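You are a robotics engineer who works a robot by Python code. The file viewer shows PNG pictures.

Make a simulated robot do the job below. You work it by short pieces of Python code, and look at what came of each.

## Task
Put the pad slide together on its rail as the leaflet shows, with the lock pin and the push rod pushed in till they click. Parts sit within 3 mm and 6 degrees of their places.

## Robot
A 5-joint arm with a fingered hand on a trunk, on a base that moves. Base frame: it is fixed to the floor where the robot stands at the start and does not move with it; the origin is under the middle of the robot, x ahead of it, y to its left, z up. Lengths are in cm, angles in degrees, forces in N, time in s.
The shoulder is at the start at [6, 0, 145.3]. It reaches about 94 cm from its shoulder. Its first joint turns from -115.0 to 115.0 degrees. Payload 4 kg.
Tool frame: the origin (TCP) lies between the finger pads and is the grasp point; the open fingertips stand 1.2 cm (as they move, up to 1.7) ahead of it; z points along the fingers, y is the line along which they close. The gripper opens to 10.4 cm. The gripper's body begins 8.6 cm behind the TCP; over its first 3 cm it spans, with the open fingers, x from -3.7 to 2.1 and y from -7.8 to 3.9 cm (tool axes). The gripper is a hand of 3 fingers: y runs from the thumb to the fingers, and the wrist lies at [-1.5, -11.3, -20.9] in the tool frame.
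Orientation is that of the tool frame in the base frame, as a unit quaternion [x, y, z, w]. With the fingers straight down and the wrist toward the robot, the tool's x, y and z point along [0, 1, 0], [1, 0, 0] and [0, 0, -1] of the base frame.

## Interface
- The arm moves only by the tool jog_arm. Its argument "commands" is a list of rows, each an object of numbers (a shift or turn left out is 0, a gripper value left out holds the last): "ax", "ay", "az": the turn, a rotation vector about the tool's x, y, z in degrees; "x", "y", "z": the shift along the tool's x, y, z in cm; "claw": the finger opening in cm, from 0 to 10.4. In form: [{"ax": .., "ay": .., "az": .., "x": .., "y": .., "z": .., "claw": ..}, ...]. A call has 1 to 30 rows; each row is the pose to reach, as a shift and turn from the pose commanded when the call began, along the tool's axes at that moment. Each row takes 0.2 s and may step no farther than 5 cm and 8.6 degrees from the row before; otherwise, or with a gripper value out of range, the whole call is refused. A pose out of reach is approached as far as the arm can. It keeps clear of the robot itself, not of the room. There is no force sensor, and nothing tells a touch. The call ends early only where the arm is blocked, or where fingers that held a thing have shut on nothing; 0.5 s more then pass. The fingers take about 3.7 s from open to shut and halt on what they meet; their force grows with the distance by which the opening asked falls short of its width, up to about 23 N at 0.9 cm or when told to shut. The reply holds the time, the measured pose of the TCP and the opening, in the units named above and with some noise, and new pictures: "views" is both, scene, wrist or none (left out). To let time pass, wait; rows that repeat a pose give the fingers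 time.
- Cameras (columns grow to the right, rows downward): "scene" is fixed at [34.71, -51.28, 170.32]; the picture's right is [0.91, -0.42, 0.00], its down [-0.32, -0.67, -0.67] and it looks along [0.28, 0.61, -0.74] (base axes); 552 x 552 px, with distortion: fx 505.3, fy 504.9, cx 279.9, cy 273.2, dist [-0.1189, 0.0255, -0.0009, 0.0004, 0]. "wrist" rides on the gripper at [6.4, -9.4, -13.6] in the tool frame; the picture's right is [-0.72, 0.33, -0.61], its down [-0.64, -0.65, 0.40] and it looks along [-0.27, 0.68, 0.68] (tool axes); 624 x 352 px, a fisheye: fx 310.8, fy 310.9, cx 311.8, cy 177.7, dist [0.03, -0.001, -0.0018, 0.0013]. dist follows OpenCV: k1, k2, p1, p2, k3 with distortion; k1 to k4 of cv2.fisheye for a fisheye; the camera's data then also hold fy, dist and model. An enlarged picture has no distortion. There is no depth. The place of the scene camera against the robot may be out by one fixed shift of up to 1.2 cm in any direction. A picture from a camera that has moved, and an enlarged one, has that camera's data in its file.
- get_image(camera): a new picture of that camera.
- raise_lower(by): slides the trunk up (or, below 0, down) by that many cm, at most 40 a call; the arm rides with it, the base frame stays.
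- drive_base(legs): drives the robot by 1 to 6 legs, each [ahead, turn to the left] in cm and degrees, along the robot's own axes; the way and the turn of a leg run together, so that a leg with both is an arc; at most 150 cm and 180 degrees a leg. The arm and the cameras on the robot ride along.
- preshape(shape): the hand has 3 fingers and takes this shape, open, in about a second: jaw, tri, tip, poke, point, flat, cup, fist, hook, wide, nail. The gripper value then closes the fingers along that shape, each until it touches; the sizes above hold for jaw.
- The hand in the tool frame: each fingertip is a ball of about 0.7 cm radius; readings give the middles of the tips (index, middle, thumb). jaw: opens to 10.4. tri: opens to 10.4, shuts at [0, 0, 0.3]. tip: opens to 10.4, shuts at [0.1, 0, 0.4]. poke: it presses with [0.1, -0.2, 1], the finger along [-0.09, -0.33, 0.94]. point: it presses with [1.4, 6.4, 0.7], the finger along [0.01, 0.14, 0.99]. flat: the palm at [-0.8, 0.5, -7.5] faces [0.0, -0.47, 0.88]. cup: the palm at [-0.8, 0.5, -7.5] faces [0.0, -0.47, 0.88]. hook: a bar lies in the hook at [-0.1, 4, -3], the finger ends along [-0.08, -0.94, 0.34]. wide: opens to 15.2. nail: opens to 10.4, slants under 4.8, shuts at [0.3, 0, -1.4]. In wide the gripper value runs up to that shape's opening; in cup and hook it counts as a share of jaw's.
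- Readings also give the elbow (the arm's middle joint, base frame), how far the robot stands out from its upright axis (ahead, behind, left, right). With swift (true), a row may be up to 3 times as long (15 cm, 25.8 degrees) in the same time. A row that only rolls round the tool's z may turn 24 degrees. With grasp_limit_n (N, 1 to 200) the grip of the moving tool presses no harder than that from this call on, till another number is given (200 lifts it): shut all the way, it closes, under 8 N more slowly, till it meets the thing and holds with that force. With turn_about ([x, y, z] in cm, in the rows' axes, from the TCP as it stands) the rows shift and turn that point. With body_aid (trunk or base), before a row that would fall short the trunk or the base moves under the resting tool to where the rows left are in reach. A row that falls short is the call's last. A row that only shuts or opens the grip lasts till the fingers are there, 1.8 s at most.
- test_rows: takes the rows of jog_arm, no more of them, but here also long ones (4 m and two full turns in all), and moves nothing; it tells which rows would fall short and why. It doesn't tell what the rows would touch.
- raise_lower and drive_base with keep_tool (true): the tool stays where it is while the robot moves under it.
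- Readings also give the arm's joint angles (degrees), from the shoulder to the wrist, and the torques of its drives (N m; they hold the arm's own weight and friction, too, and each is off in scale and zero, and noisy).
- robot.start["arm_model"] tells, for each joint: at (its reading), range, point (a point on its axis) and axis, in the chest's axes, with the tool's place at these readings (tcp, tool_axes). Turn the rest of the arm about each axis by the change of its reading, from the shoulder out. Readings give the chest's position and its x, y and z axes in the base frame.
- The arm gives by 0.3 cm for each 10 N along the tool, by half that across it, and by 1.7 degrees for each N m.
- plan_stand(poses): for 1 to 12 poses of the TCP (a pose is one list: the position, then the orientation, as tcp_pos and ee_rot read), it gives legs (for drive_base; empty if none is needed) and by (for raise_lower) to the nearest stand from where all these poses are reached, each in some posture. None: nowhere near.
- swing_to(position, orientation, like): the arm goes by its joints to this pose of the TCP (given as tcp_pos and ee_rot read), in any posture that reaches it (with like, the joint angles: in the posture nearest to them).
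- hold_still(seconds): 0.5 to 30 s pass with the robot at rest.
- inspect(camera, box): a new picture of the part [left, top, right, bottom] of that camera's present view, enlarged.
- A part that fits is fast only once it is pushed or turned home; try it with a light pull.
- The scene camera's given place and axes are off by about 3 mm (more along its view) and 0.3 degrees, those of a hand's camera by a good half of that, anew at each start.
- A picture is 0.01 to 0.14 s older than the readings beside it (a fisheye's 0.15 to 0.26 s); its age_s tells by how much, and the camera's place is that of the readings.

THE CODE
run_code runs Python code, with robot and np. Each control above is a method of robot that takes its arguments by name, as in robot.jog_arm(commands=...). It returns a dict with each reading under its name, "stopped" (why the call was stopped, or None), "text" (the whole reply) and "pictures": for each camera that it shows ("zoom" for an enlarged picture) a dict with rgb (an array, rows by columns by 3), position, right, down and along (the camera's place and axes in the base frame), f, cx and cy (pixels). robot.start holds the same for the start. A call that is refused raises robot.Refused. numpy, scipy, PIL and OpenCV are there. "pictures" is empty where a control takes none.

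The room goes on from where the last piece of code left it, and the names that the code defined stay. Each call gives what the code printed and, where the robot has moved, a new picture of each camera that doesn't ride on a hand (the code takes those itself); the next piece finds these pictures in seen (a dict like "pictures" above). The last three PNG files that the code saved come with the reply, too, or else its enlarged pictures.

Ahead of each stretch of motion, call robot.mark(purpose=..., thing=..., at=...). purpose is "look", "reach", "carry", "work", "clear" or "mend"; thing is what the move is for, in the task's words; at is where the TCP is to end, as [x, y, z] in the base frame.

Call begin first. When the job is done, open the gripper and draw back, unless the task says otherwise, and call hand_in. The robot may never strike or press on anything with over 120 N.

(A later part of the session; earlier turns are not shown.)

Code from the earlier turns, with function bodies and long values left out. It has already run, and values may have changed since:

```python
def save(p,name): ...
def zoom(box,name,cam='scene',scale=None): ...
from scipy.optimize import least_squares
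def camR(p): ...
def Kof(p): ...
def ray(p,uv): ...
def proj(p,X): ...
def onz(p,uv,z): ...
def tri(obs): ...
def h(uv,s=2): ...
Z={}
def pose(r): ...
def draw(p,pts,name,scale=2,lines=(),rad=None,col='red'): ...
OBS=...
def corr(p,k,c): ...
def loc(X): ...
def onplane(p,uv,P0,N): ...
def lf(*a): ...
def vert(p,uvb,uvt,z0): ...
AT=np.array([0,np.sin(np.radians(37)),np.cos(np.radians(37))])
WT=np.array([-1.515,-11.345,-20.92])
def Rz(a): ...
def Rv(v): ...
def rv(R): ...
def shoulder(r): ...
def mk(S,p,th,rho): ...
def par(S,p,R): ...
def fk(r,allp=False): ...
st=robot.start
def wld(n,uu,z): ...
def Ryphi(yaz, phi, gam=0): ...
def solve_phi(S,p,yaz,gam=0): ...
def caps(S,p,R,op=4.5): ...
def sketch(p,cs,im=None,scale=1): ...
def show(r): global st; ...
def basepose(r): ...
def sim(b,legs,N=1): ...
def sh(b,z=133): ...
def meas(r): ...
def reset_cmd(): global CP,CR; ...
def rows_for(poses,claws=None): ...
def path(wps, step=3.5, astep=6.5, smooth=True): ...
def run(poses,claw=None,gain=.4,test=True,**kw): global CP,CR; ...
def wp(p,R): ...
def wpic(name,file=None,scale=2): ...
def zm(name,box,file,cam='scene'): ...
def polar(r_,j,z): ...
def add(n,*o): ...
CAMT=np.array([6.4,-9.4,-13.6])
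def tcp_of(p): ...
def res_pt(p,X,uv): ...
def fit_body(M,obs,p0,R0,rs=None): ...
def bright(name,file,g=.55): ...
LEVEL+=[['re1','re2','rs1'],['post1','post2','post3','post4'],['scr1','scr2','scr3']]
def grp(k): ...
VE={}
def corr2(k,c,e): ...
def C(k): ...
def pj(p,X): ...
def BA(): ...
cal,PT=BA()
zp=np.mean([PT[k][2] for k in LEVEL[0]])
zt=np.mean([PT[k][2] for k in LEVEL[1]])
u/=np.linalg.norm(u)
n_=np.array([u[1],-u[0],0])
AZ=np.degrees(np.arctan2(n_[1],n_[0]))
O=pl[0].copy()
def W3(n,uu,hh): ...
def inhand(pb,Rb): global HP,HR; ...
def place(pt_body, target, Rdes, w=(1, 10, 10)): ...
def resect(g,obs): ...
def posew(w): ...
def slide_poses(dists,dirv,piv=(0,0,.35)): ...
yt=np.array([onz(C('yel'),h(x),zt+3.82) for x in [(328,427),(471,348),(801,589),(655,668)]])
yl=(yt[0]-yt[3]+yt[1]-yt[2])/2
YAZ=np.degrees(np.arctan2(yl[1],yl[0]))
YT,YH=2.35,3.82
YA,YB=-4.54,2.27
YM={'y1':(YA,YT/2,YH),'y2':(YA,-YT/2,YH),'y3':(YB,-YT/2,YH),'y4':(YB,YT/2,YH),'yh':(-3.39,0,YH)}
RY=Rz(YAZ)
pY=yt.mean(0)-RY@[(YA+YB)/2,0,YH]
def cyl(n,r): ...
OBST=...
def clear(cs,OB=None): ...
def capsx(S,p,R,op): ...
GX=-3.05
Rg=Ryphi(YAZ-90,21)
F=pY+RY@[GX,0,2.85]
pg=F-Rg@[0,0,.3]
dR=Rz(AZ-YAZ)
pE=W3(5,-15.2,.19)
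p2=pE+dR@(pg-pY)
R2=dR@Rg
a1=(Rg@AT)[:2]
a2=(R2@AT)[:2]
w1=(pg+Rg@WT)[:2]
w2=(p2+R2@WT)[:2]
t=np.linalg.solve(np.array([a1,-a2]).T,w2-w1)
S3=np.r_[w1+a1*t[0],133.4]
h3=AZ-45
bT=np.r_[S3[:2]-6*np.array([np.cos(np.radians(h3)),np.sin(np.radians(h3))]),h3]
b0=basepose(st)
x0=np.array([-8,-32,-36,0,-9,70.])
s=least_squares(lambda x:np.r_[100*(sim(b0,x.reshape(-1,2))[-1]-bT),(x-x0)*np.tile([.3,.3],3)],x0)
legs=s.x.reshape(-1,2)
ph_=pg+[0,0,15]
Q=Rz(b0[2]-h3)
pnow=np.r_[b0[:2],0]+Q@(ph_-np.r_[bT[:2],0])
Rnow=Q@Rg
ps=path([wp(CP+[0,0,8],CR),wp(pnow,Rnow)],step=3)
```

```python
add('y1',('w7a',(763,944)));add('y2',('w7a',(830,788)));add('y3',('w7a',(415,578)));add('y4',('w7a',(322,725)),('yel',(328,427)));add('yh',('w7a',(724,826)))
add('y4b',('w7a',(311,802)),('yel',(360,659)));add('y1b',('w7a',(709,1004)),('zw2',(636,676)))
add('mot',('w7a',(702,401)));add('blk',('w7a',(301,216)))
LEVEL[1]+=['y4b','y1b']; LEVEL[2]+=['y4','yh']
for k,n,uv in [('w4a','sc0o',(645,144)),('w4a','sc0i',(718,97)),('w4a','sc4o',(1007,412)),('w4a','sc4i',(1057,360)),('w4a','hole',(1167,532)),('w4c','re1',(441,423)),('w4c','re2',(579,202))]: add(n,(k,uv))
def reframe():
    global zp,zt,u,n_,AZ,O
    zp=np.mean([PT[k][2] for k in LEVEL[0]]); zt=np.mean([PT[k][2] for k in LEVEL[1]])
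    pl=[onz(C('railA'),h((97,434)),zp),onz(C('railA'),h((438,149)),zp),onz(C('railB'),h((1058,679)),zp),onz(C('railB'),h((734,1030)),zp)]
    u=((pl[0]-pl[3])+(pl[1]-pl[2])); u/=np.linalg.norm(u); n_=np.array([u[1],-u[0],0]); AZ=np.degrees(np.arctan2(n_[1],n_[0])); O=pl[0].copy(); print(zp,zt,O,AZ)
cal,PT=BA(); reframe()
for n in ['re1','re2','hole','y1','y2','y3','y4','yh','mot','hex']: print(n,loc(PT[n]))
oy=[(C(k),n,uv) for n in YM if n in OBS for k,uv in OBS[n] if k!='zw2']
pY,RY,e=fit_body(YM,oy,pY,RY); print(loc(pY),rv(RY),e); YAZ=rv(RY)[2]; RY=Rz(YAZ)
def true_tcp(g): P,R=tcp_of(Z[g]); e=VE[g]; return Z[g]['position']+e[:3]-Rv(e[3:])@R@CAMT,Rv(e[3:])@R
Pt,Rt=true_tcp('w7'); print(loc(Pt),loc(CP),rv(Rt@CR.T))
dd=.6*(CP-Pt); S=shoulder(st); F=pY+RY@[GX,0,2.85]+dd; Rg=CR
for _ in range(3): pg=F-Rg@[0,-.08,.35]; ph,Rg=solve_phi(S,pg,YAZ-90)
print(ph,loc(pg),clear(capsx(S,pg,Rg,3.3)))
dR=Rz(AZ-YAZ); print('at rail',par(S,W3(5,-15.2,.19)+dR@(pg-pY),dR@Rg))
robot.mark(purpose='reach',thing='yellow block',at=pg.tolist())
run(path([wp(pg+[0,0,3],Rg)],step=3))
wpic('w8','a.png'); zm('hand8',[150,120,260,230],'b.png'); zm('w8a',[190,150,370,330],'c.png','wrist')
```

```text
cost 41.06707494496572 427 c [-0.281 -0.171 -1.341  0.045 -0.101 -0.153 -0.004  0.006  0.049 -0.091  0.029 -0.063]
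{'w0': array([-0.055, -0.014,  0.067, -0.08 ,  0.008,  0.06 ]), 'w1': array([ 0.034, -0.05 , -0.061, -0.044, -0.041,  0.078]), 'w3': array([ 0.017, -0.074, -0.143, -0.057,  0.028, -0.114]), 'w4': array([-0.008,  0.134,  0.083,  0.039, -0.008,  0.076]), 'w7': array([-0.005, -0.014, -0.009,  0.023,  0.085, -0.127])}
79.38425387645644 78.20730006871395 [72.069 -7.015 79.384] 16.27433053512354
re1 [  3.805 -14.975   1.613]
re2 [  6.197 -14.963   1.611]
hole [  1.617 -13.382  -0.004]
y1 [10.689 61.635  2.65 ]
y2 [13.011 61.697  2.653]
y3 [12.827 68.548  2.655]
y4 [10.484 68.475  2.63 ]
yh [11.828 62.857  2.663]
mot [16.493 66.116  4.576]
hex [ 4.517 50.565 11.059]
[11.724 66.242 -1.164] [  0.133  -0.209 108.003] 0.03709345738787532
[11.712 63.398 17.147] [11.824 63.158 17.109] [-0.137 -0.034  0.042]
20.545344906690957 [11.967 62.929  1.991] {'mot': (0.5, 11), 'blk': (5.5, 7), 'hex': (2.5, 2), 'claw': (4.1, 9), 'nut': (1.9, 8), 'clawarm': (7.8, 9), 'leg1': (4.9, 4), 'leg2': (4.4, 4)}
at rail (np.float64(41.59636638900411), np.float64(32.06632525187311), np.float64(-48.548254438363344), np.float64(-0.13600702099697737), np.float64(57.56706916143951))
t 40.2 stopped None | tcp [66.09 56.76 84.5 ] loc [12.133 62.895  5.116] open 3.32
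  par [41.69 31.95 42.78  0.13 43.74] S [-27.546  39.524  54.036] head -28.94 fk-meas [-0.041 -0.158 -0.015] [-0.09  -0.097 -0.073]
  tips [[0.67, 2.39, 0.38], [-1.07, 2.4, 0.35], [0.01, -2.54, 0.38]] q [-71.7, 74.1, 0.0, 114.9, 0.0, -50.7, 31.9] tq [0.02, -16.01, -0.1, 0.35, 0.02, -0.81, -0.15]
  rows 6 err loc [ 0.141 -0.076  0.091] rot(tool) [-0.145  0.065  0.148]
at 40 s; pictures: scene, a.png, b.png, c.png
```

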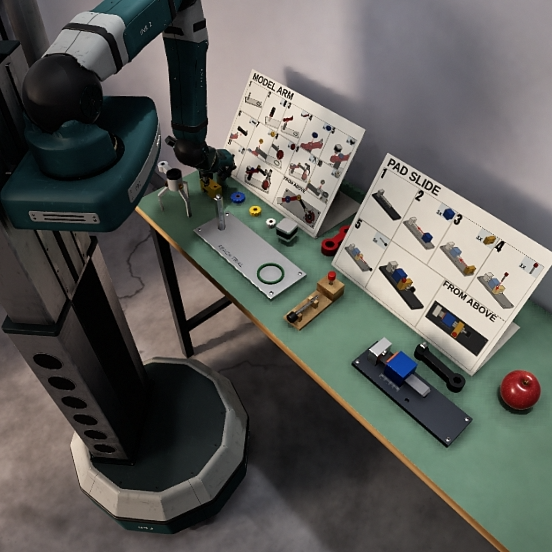

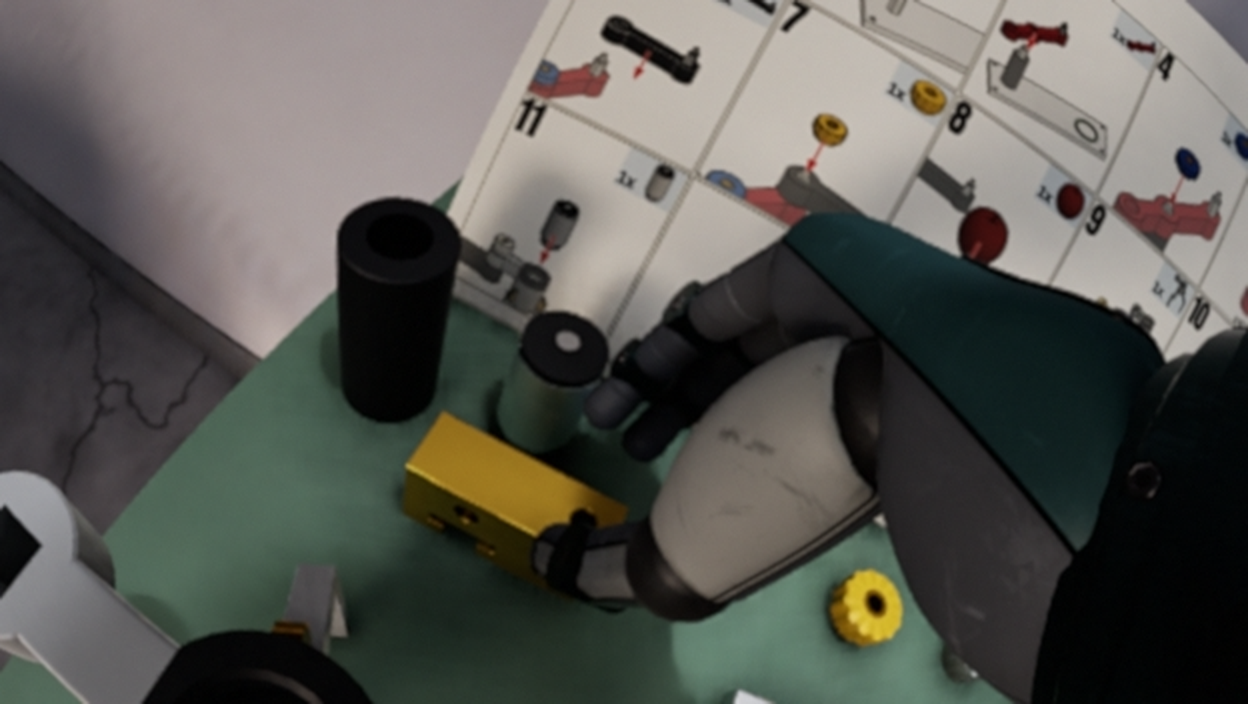

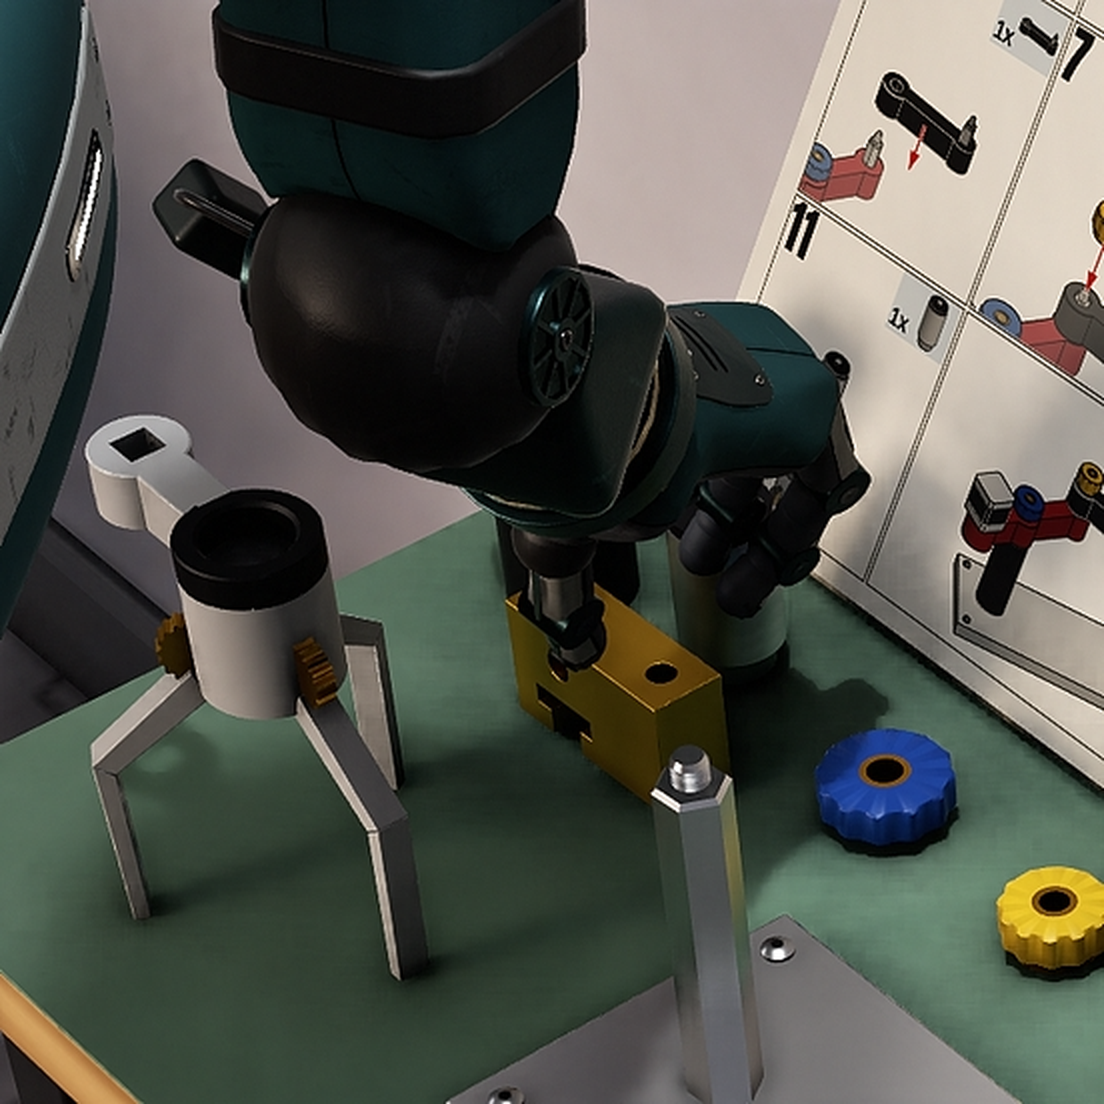

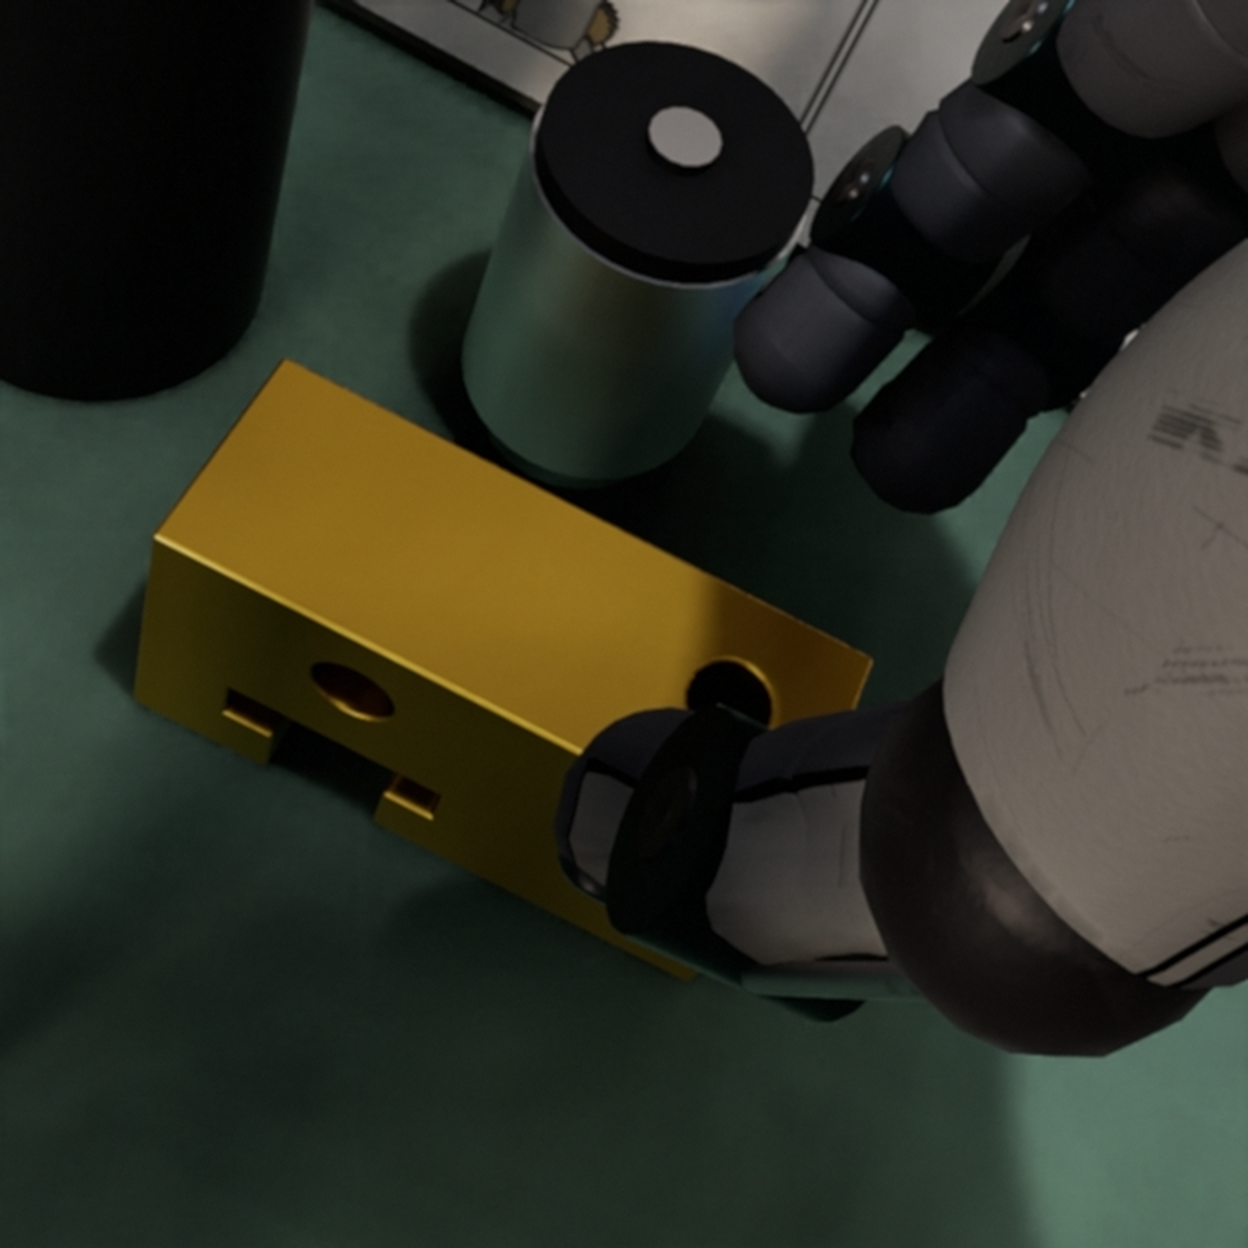

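```python
resect('w8',[('w8a','y4',(153,538)),('w8a','y3',(286,358)),('w8a','y2',(873,659)),('w8a','y4b',(136,698)),('w8a','y1b',(691,982)),('w8a','mot',(685,136))])
Pt,Rt=true_tcp('w8'); print(loc(Pt),loc(CP)); print('tips in body',(Pt+np.array(st['fingertips'])@Rt.T-pY)@RY)
dd=CP-Pt; S=shoulder(st); F=pY+RY@[GX,0,2.85]+dd
for _ in range(3): pg=F-Rg@[0,-.15,.35]; ph,Rg=solve_phi(S,pg,YAZ-90)
print(loc(pg))
ps=path([wp(pg+[0,0,2],Rg),wp(pg,Rg)],step=1.1)
run(ps+[ps[-1]],claw=[None]*len(ps)+[0],grasp_limit_n=18)
wpic('w9'); zm('hand9',[170,145,250,225],'b.png'); zm('w9a',[190,150,370,330],'c.png','wrist')
```

```text
resect [ 0.046  0.085  0.022  0.218  0.003 -0.006] 0.021107397732912585
[11.95  63.177  5.212] [12.023 62.899  5.027]
tips in body [[-2.313 -2.525  6.265]
 [-3.951 -2.534  5.678]
 [-2.922  2.405  6.017]]
[12.043 62.797  1.829]
t 42.8 stopped None | tcp [65.89 56.72 81.19] loc [11.929 62.913  1.806] open 1.75
  par [41.17 31.89 43.04 -0.13 45.96] S [-27.543  39.534  54.036] head -28.94 fk-meas [ 0.101 -0.056  0.01 ] [ 0.118 -0.068 -0.032]
  tips [[0.57, 1.42, 0.44], [-1.1, 1.51, 0.32], [-0.03, -1.9, 0.31]] q [-71.8, 79.5, 0.0, 109.9, 0.0, -50.7, 31.8] tq [-0.41, -15.83, 0.03, 0.75, 0.04, -0.74, -0.12]
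  rows 5 err loc [-0.089  0.09  -0.05 ] rot(tool) [ 0.284 -0.002  0.118]
at 43 s; pictures: scene, b.png, c.png
```

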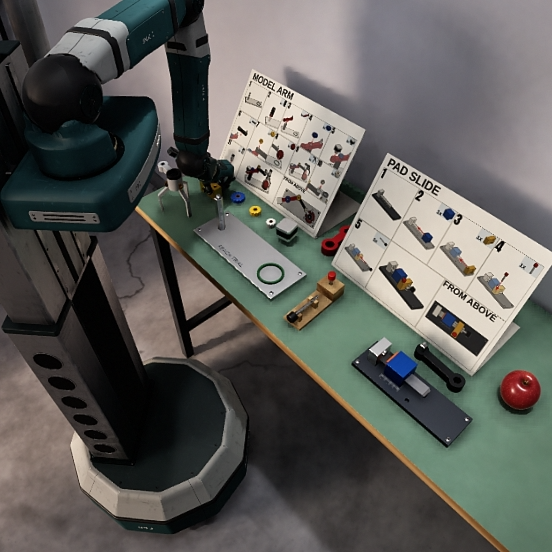

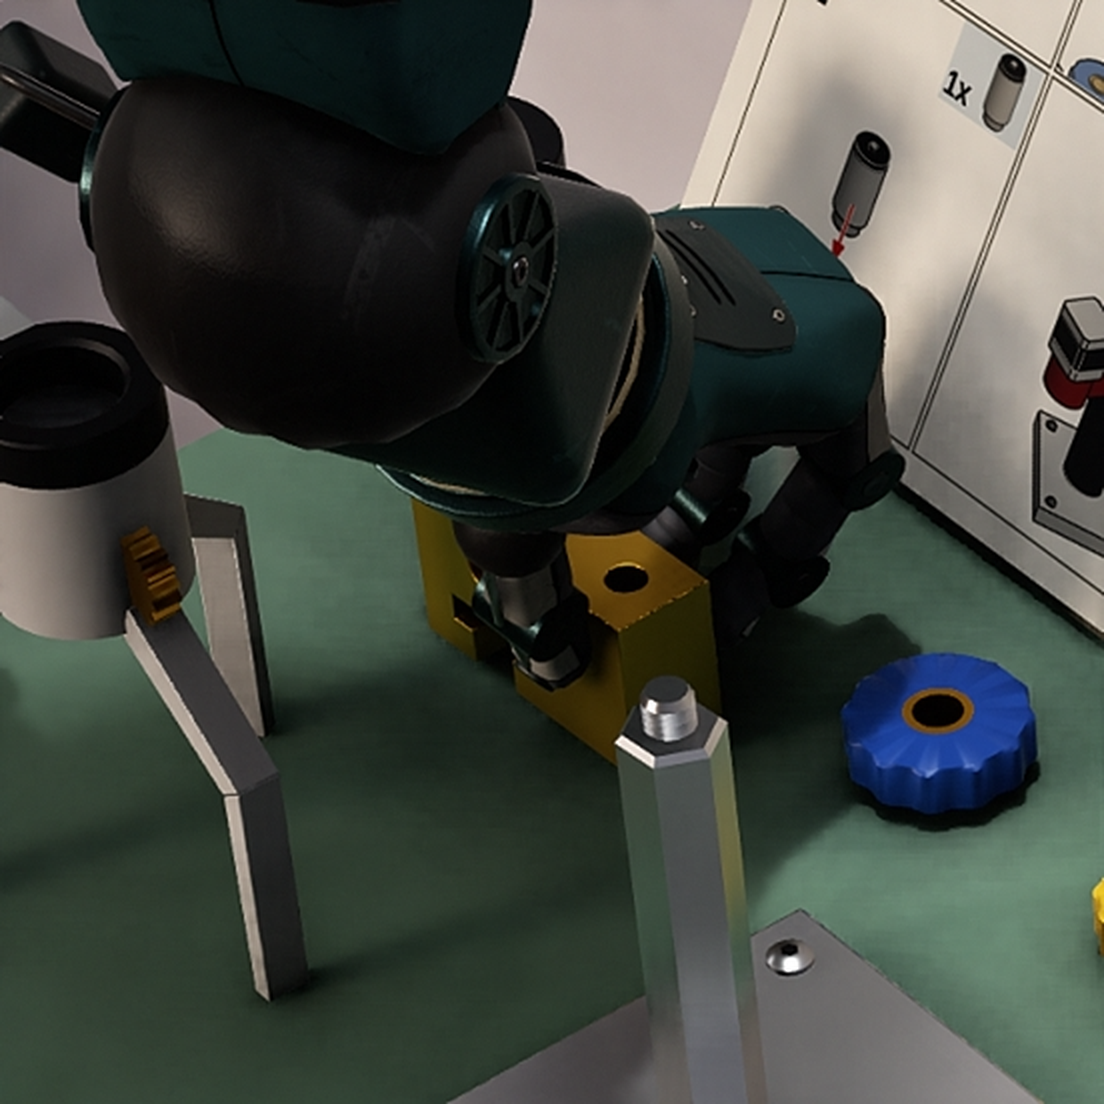

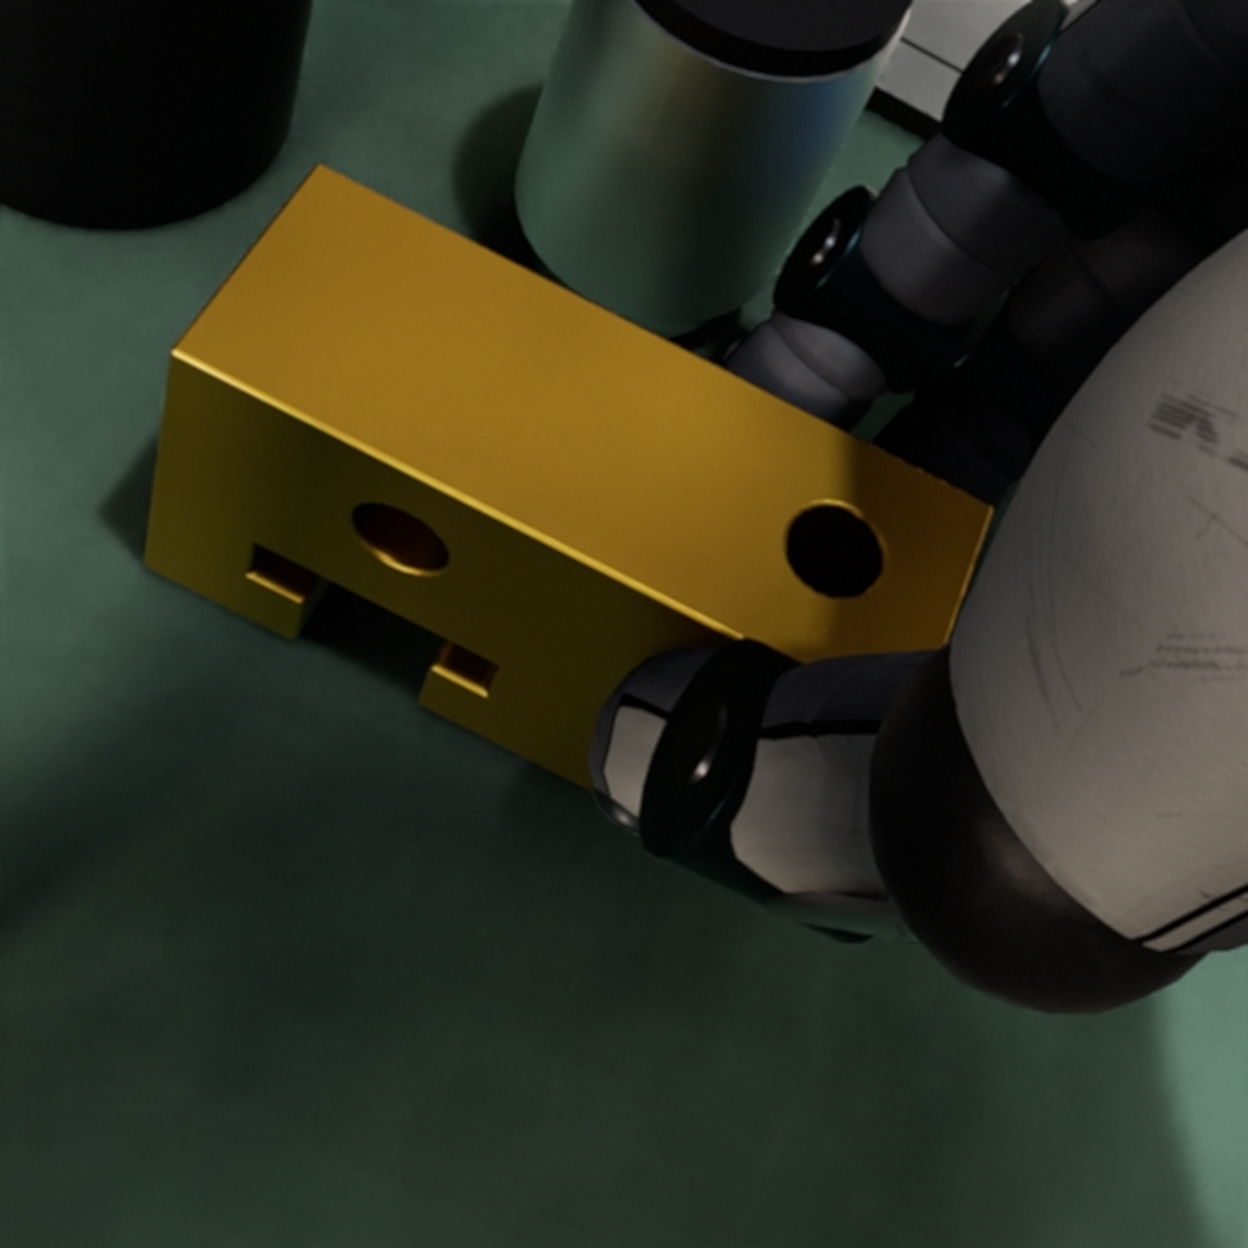

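```python
ow=[(C('w9a'),k,uv) for k,uv in dict(y4=(171,353),y3=(319,162),y2=(994,508),y4b=(145,565),yh=(835,549)).items()]
pb,Rb,e=fit_body(YM,ow,pY,RY); print(loc(pb),rv(Rb),e)
def inhand_cam(g,pb,Rb):
    global HP,HR
    P,R=true_tcp(g) if g in VE else tcp_of(Z[g]); HP=R.T@(pb-P); HR=R.T@Rb
inhand_cam('w9',pb,Rb)
w_,e=place((0,YT/2,1.12),W3(5,-16.8,1.31+4),Rz(AZ),w=(1,1,1)); print(loc(w_[0]),w_[1:],e)
th,rho=w_[1:]
robot.mark(purpose='carry',thing='yellow block',at=w_[0].tolist())
p0=CP.copy()
run(path([(p0+[0,0,6],th,rho)],step=2))
zm('w10a',[190,150,370,330],'a.png','wrist')
ps=path([(p0+[0,0,16],th,rho),(wld(15,42,97.5),th,rho),(wld(10,12,94),th,rho),(w_[0]+[0,0,7],th,rho),w_],step=4.0,astep=7.5); print(len(ps))
for p,R in ps: print(loc(p),loc(p+R@HP))
```

```text
[11.365 66.076 -1.173] [  0.068   0.429 108.417] 0.020753374384716926
[  1.943 -18.225   7.115] (np.float64(41.585642961781076), np.float64(31.56976980175516)) [-0.047  0.103 -0.094]
t 44.1 stopped None | tcp [65.88 56.73 87.29] loc [11.923 62.925  7.906] open 1.74
  par [41.46 31.28 43.14 -0.21 41.74] S [-27.521  39.538  54.026] head -28.94 fk-meas [ 0.114 -0.225  0.033] [ 0.002 -0.041 -0.036]
  tips [[0.5, 1.39, 0.38], [-0.94, 1.54, 0.35], [-0.03, -1.9, 0.31]] q [-71.7, 69.0, 0.0, 119.0, 0.0, -49.5, 31.0] tq [-0.58, -16.17, -0.04, 0.27, 0.05, -1.06, -0.06]
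  rows 4 err loc [-0.071  0.017  0.077] rot(tool) [ 0.124 -0.268 -0.338]
25
[11.984 62.839  9.81 ] [11.606 65.874  6.881]
[12.034 62.566 13.728] [11.676 65.606 10.801]
[12.387 60.169 16.631] [12.186 63.224 13.706]
[12.927 56.429 17.679] [12.982 59.491 14.754]
[13.486 52.542 17.96 ] [13.816 55.587 15.036]
[13.916 48.627 17.962] [14.525 51.628 15.038]
[14.064 44.692 17.843] [14.951 47.623 14.919]
[13.997 40.758 17.634] [15.157 43.593 14.709]
[13.755 36.836 17.351] [15.178 39.548 14.426]
[13.361 32.931 17.004] [15.035 35.496 14.079]
[12.836 29.046 16.602] [14.742 31.444 13.678]
[12.197 25.184 16.154] [14.314 27.397 13.229]
[11.506 21.325 15.752] [13.81  23.343 12.828]
[10.765 17.471 15.401] [13.231 19.287 12.477]
[ 9.976 13.622 15.1  ] [12.579 15.236 12.176]
[ 9.139  9.779 14.849] [11.855 11.195 11.924]
[ 8.255  5.944 14.647] [11.063  7.167 11.722]
[ 7.325  2.118 14.494] [10.206  3.158 11.569]
[ 6.349 -1.698 14.389] [ 9.287 -0.832 11.465]
[ 5.334 -5.505 14.309] [ 8.315 -4.801 11.385]
[ 4.321 -9.305 14.077] [ 7.333 -8.751 11.152]
[  3.314 -13.084  13.603] [  6.348 -12.667  10.678]
[  2.35  -16.699  12.441] [  5.399 -16.403   9.517]
[  1.943 -18.225   9.086] [  4.996 -17.977   6.161]
[  1.943 -18.225   7.115] [  4.996 -17.977   4.191]
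at 44 s; pictures: scene, a.png
```

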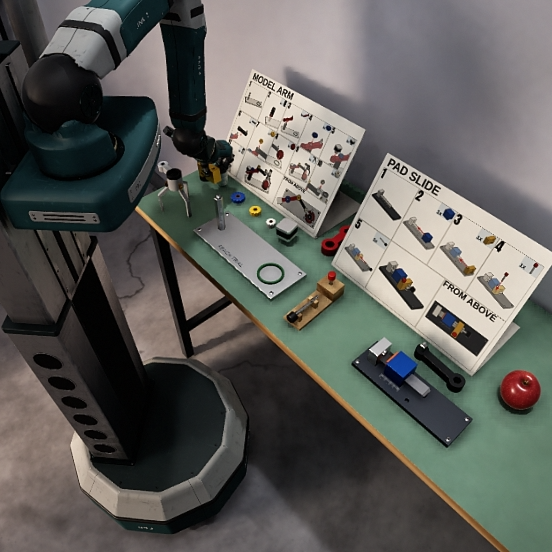

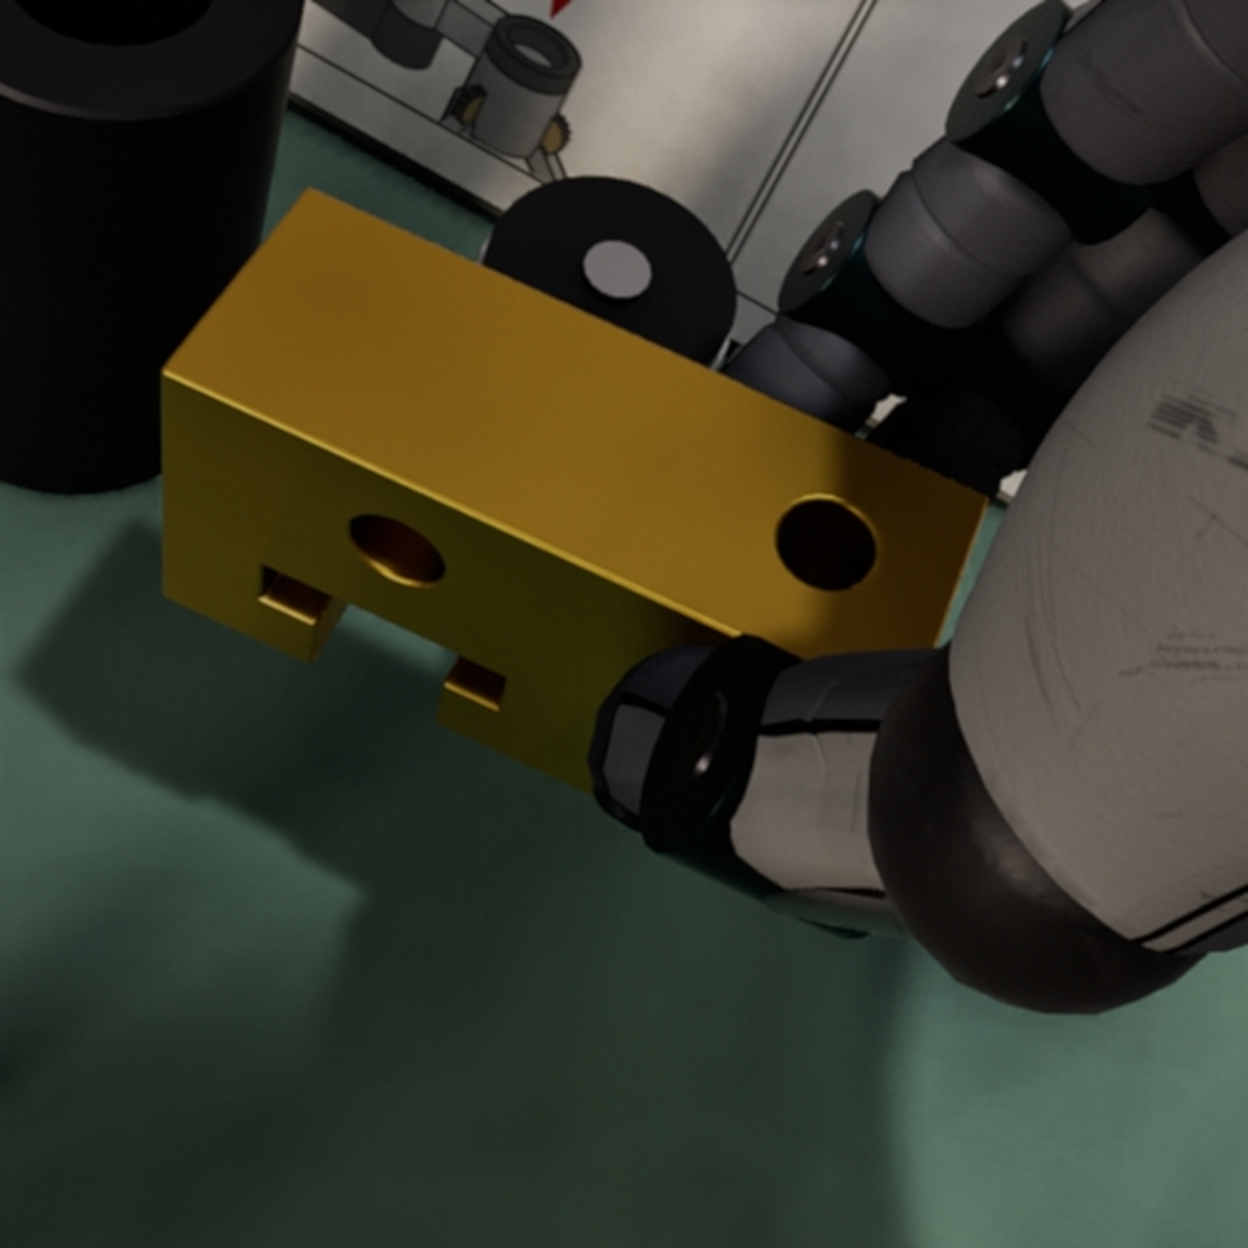

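```python
ow=[(C('w10a'),k,uv) for k,uv in dict(y4=(161,372),y3=(308,186),y2=(989,498),y4b=(164,594),yh=(827,543)).items()]
pb,Rb,e=fit_body(YM,ow,pY+[0,0,6],RY); print(loc(pb),rv(Rz(-YAZ)@Rb),e)
run(ps)
wpic('w11','a.png'); zm('hand11',[395,345,465,415],'b.png'); zm('w11a',[190,150,370,330],'c.png','wrist')
```

```text
[11.308 65.747  4.671] [0.362 5.272 0.463] 0.017004756985191445
t 49.5 stopped None | tcp [ 79.04 -23.89  86.41] loc [  1.963 -18.153   7.026] open 1.66
  par [ 41.58  31.85 -49.38  -0.06  57.9 ] S [-27.545  39.493  54.035] head -28.94 fk-meas [ 0.003 -0.119 -0.11 ] [0.032 0.098 0.091]
  tips [[0.54, 1.43, 0.38], [-1.13, 1.52, 0.38], [-0.04, -1.83, 0.23]] q [20.5, 78.0, 0.0, 79.8, 0.0, -19.3, 31.7] tq [-0.16, -19.81, 0.13, -3.88, 0.05, -1.06, -0.14]
  rows 25 err loc [ 0.01   0.038 -0.153] rot(tool) [0.067 0.096 0.131]
at 49 s; pictures: scene, a.png, b.png, c.png
```

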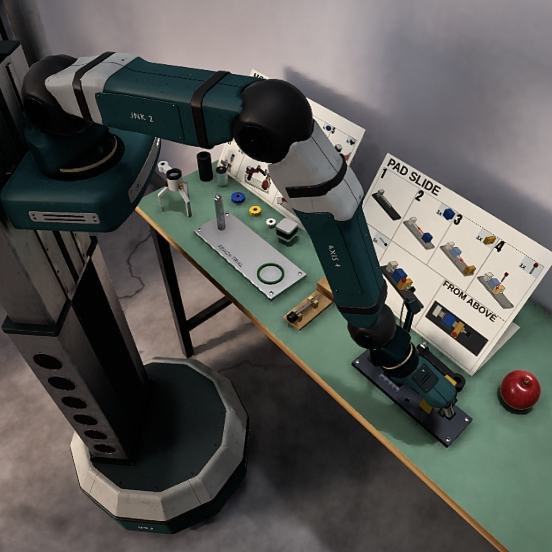

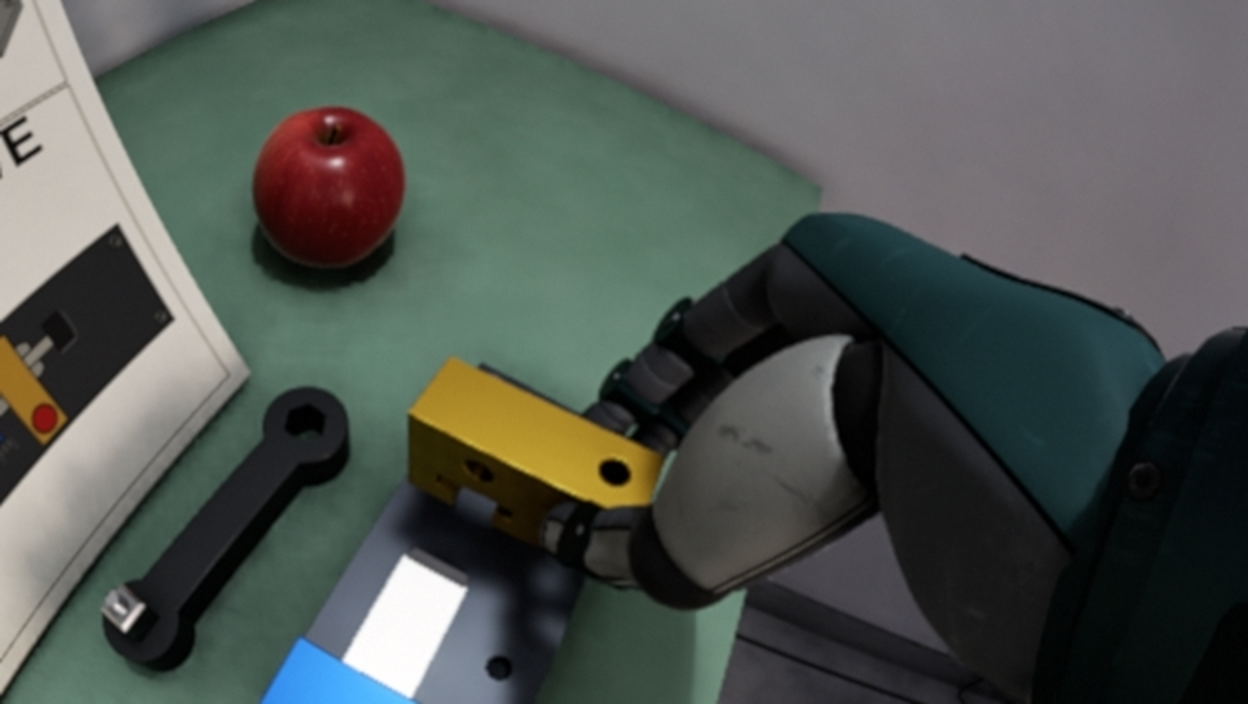

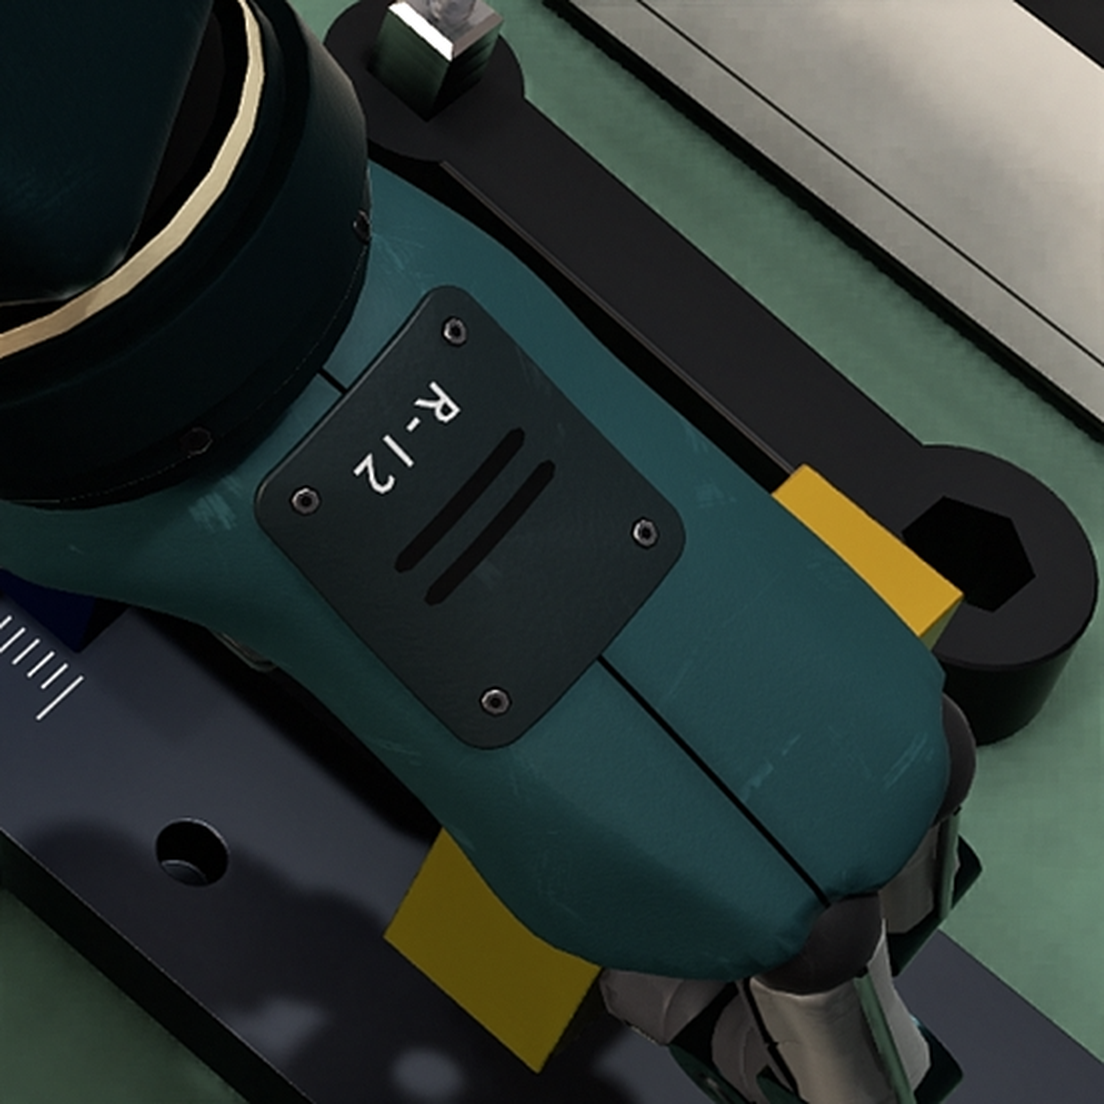

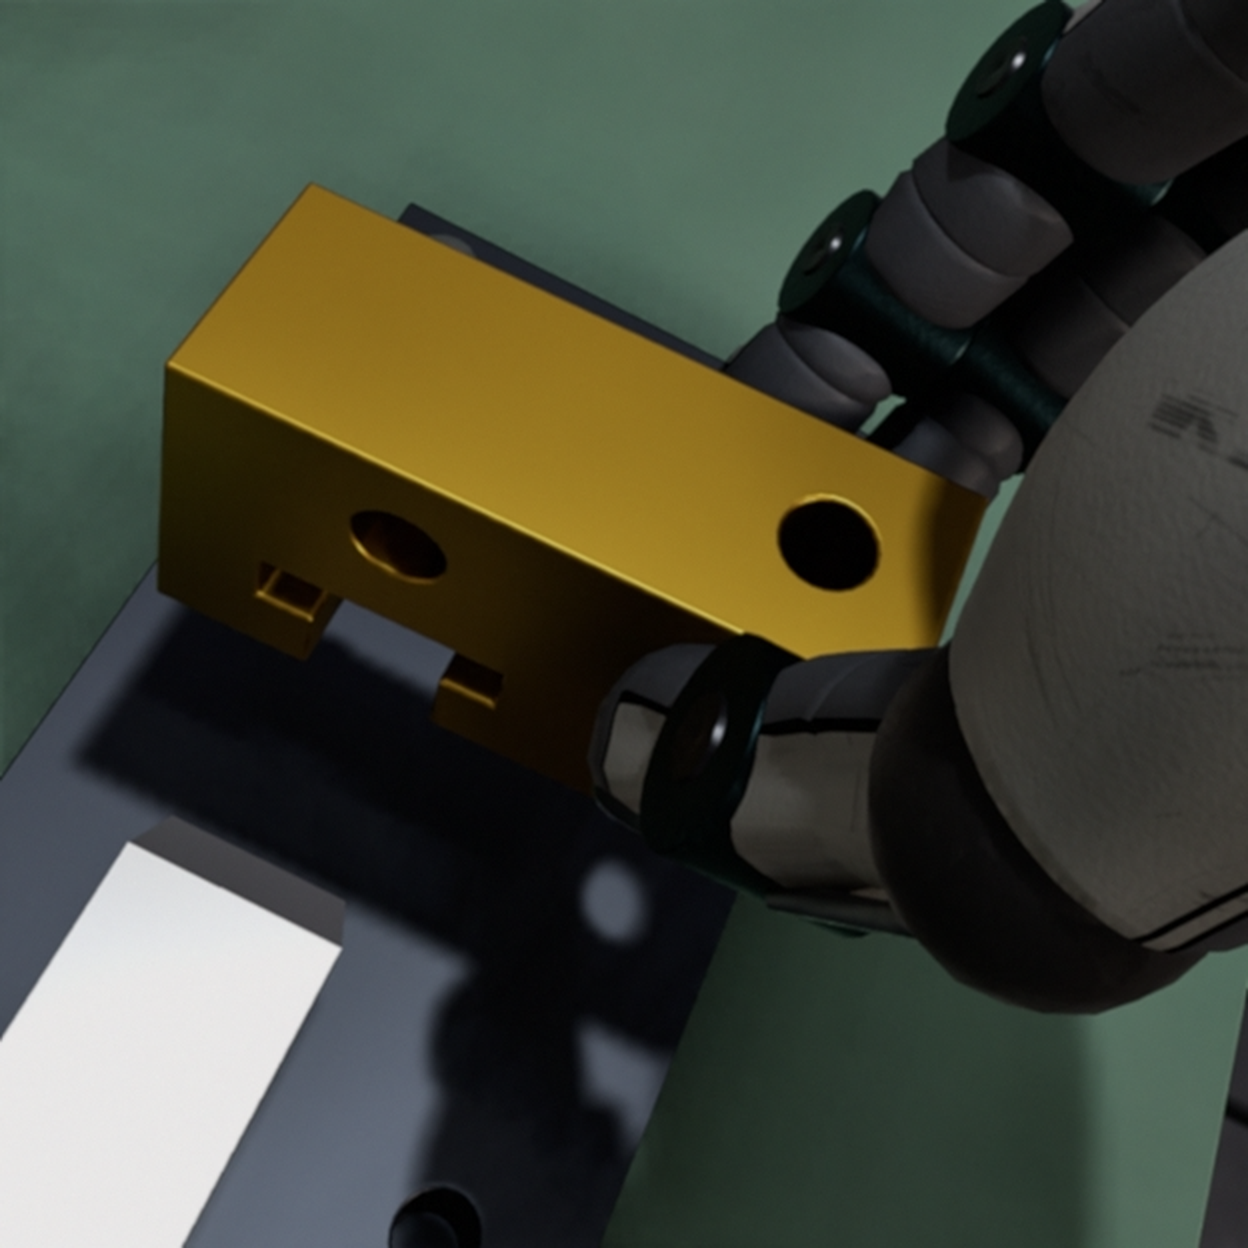

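```python
PT['pl3']=onz(C('railB'),h((1058,679)),zp)
resect('w11',[('w11a','re2',(129,841)),('w11a','re1',(342,947)),('w11a','rt2',(173,814)),('w11a','rt1',(346,900)),('w11a','pl3',(411,202))])
ow=[(C('w11a'),k,uv) for k,uv in dict(y4=(165,363),y3=(311,181),y2=(989,497),y4b=(157,589),yh=(829,543)).items()]
oh=[(C('hand11'),k,uv) for k,uv in dict(y4=(806,464),y3=(963,594),y1b=(384,936),y2b=(539,1074)).items()]
for o in (ow,ow+oh):
    pb,Rb,e=fit_body(YM,o,CP+CR@HP,CR@HR); print(loc(pb),rv(Rz(-AZ)@Rb),e,'slot',loc(pb+Rb@[0,YT/2,1.12]))
inhand(pb,Rb); print(loc(true_tcp('w11')[0]),loc(CP))
for w in ((1,1,1),(3,1,10),(3,10,1),(3,1.5,1)):
    w_,e=place((0,YT/2,1.12),W3(5,-15,1.31),Rz(AZ),w=w); print(loc(w_[0]),w_[1:],e)
```

```text
resect [ 0.012  0.152  0.071  0.048  0.038 -0.169] 0.031745471962513684
[  4.687 -17.632   3.908] [ 1.364  3.689 -0.635] 0.010554997676652526 slot [  4.773 -16.484   5.053]
[  4.73  -17.718   3.802] [ 1.29   3.144 -0.243] 0.04535452053420692 slot [  4.797 -16.569   4.946]
[  1.798 -17.899   7.044] [  1.947 -18.21    7.054]
[  2.053 -16.543   3.357] (np.float64(44.06699470150317), np.float64(33.48387928792427)) [-0.445  0.956 -0.945]
[  2.116 -16.603   3.401] (np.float64(43.29185892634734), np.float64(32.30975298862431)) [-0.101  2.018 -0.02 ]
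[  1.99  -16.497   3.299] (np.float64(44.1757136586668), np.float64(34.904119251771085)) [-0.11   0.02  -2.045]
[  2.028 -16.531   3.331] (np.float64(43.872532376660985), np.float64(34.117197986580024)) [-0.076  0.644 -1.435]
at 49 s; pictures: none, as the robot has not moved
```

```python
WY=(3,1.1,1)
w_,e=place((0,YT/2,1.12),W3(5,-15.9,1.33),Rz(AZ),w=WY); print(e)
robot.mark(purpose='carry',thing='yellow block',at=w_[0].tolist())
run(path([(w_[0]+[0,0,1.5]-.3*u,w_[1],w_[2]),w_],step=1.3))
wpic('w12'); zm('hand12',[385,345,455,415],'b.png'); zm('w12a',[190,150,370,330],'c.png','wrist')
```

```text
[-0.069  1.104 -1.311]
t 50.7 stopped None | tcp [ 78.88 -23.13  82.63] loc [  2.022 -17.378   3.246] open 1.66
  par [ 43.92  33.4  -49.12   0.02  58.9 ] S [-27.548  39.483  54.035] head -28.94 fk-meas [-0.016 -0.055 -0.004] [ 0.143  0.041 -0.103]
  tips [[0.54, 1.43, 0.38], [-1.13, 1.52, 0.38], [-0.04, -1.83, 0.23]] q [20.2, 83.8, 0.0, 77.1, 0.0, -24.7, 33.5] tq [-0.01, -20.17, 0.04, -3.49, 0.03, -0.98, -0.08]
  rows 4 err loc [-0.035  0.045 -0.16 ] rot(tool) [-0.148  0.044 -0.099]
at 51 s; pictures: scene, b.png, c.png
```

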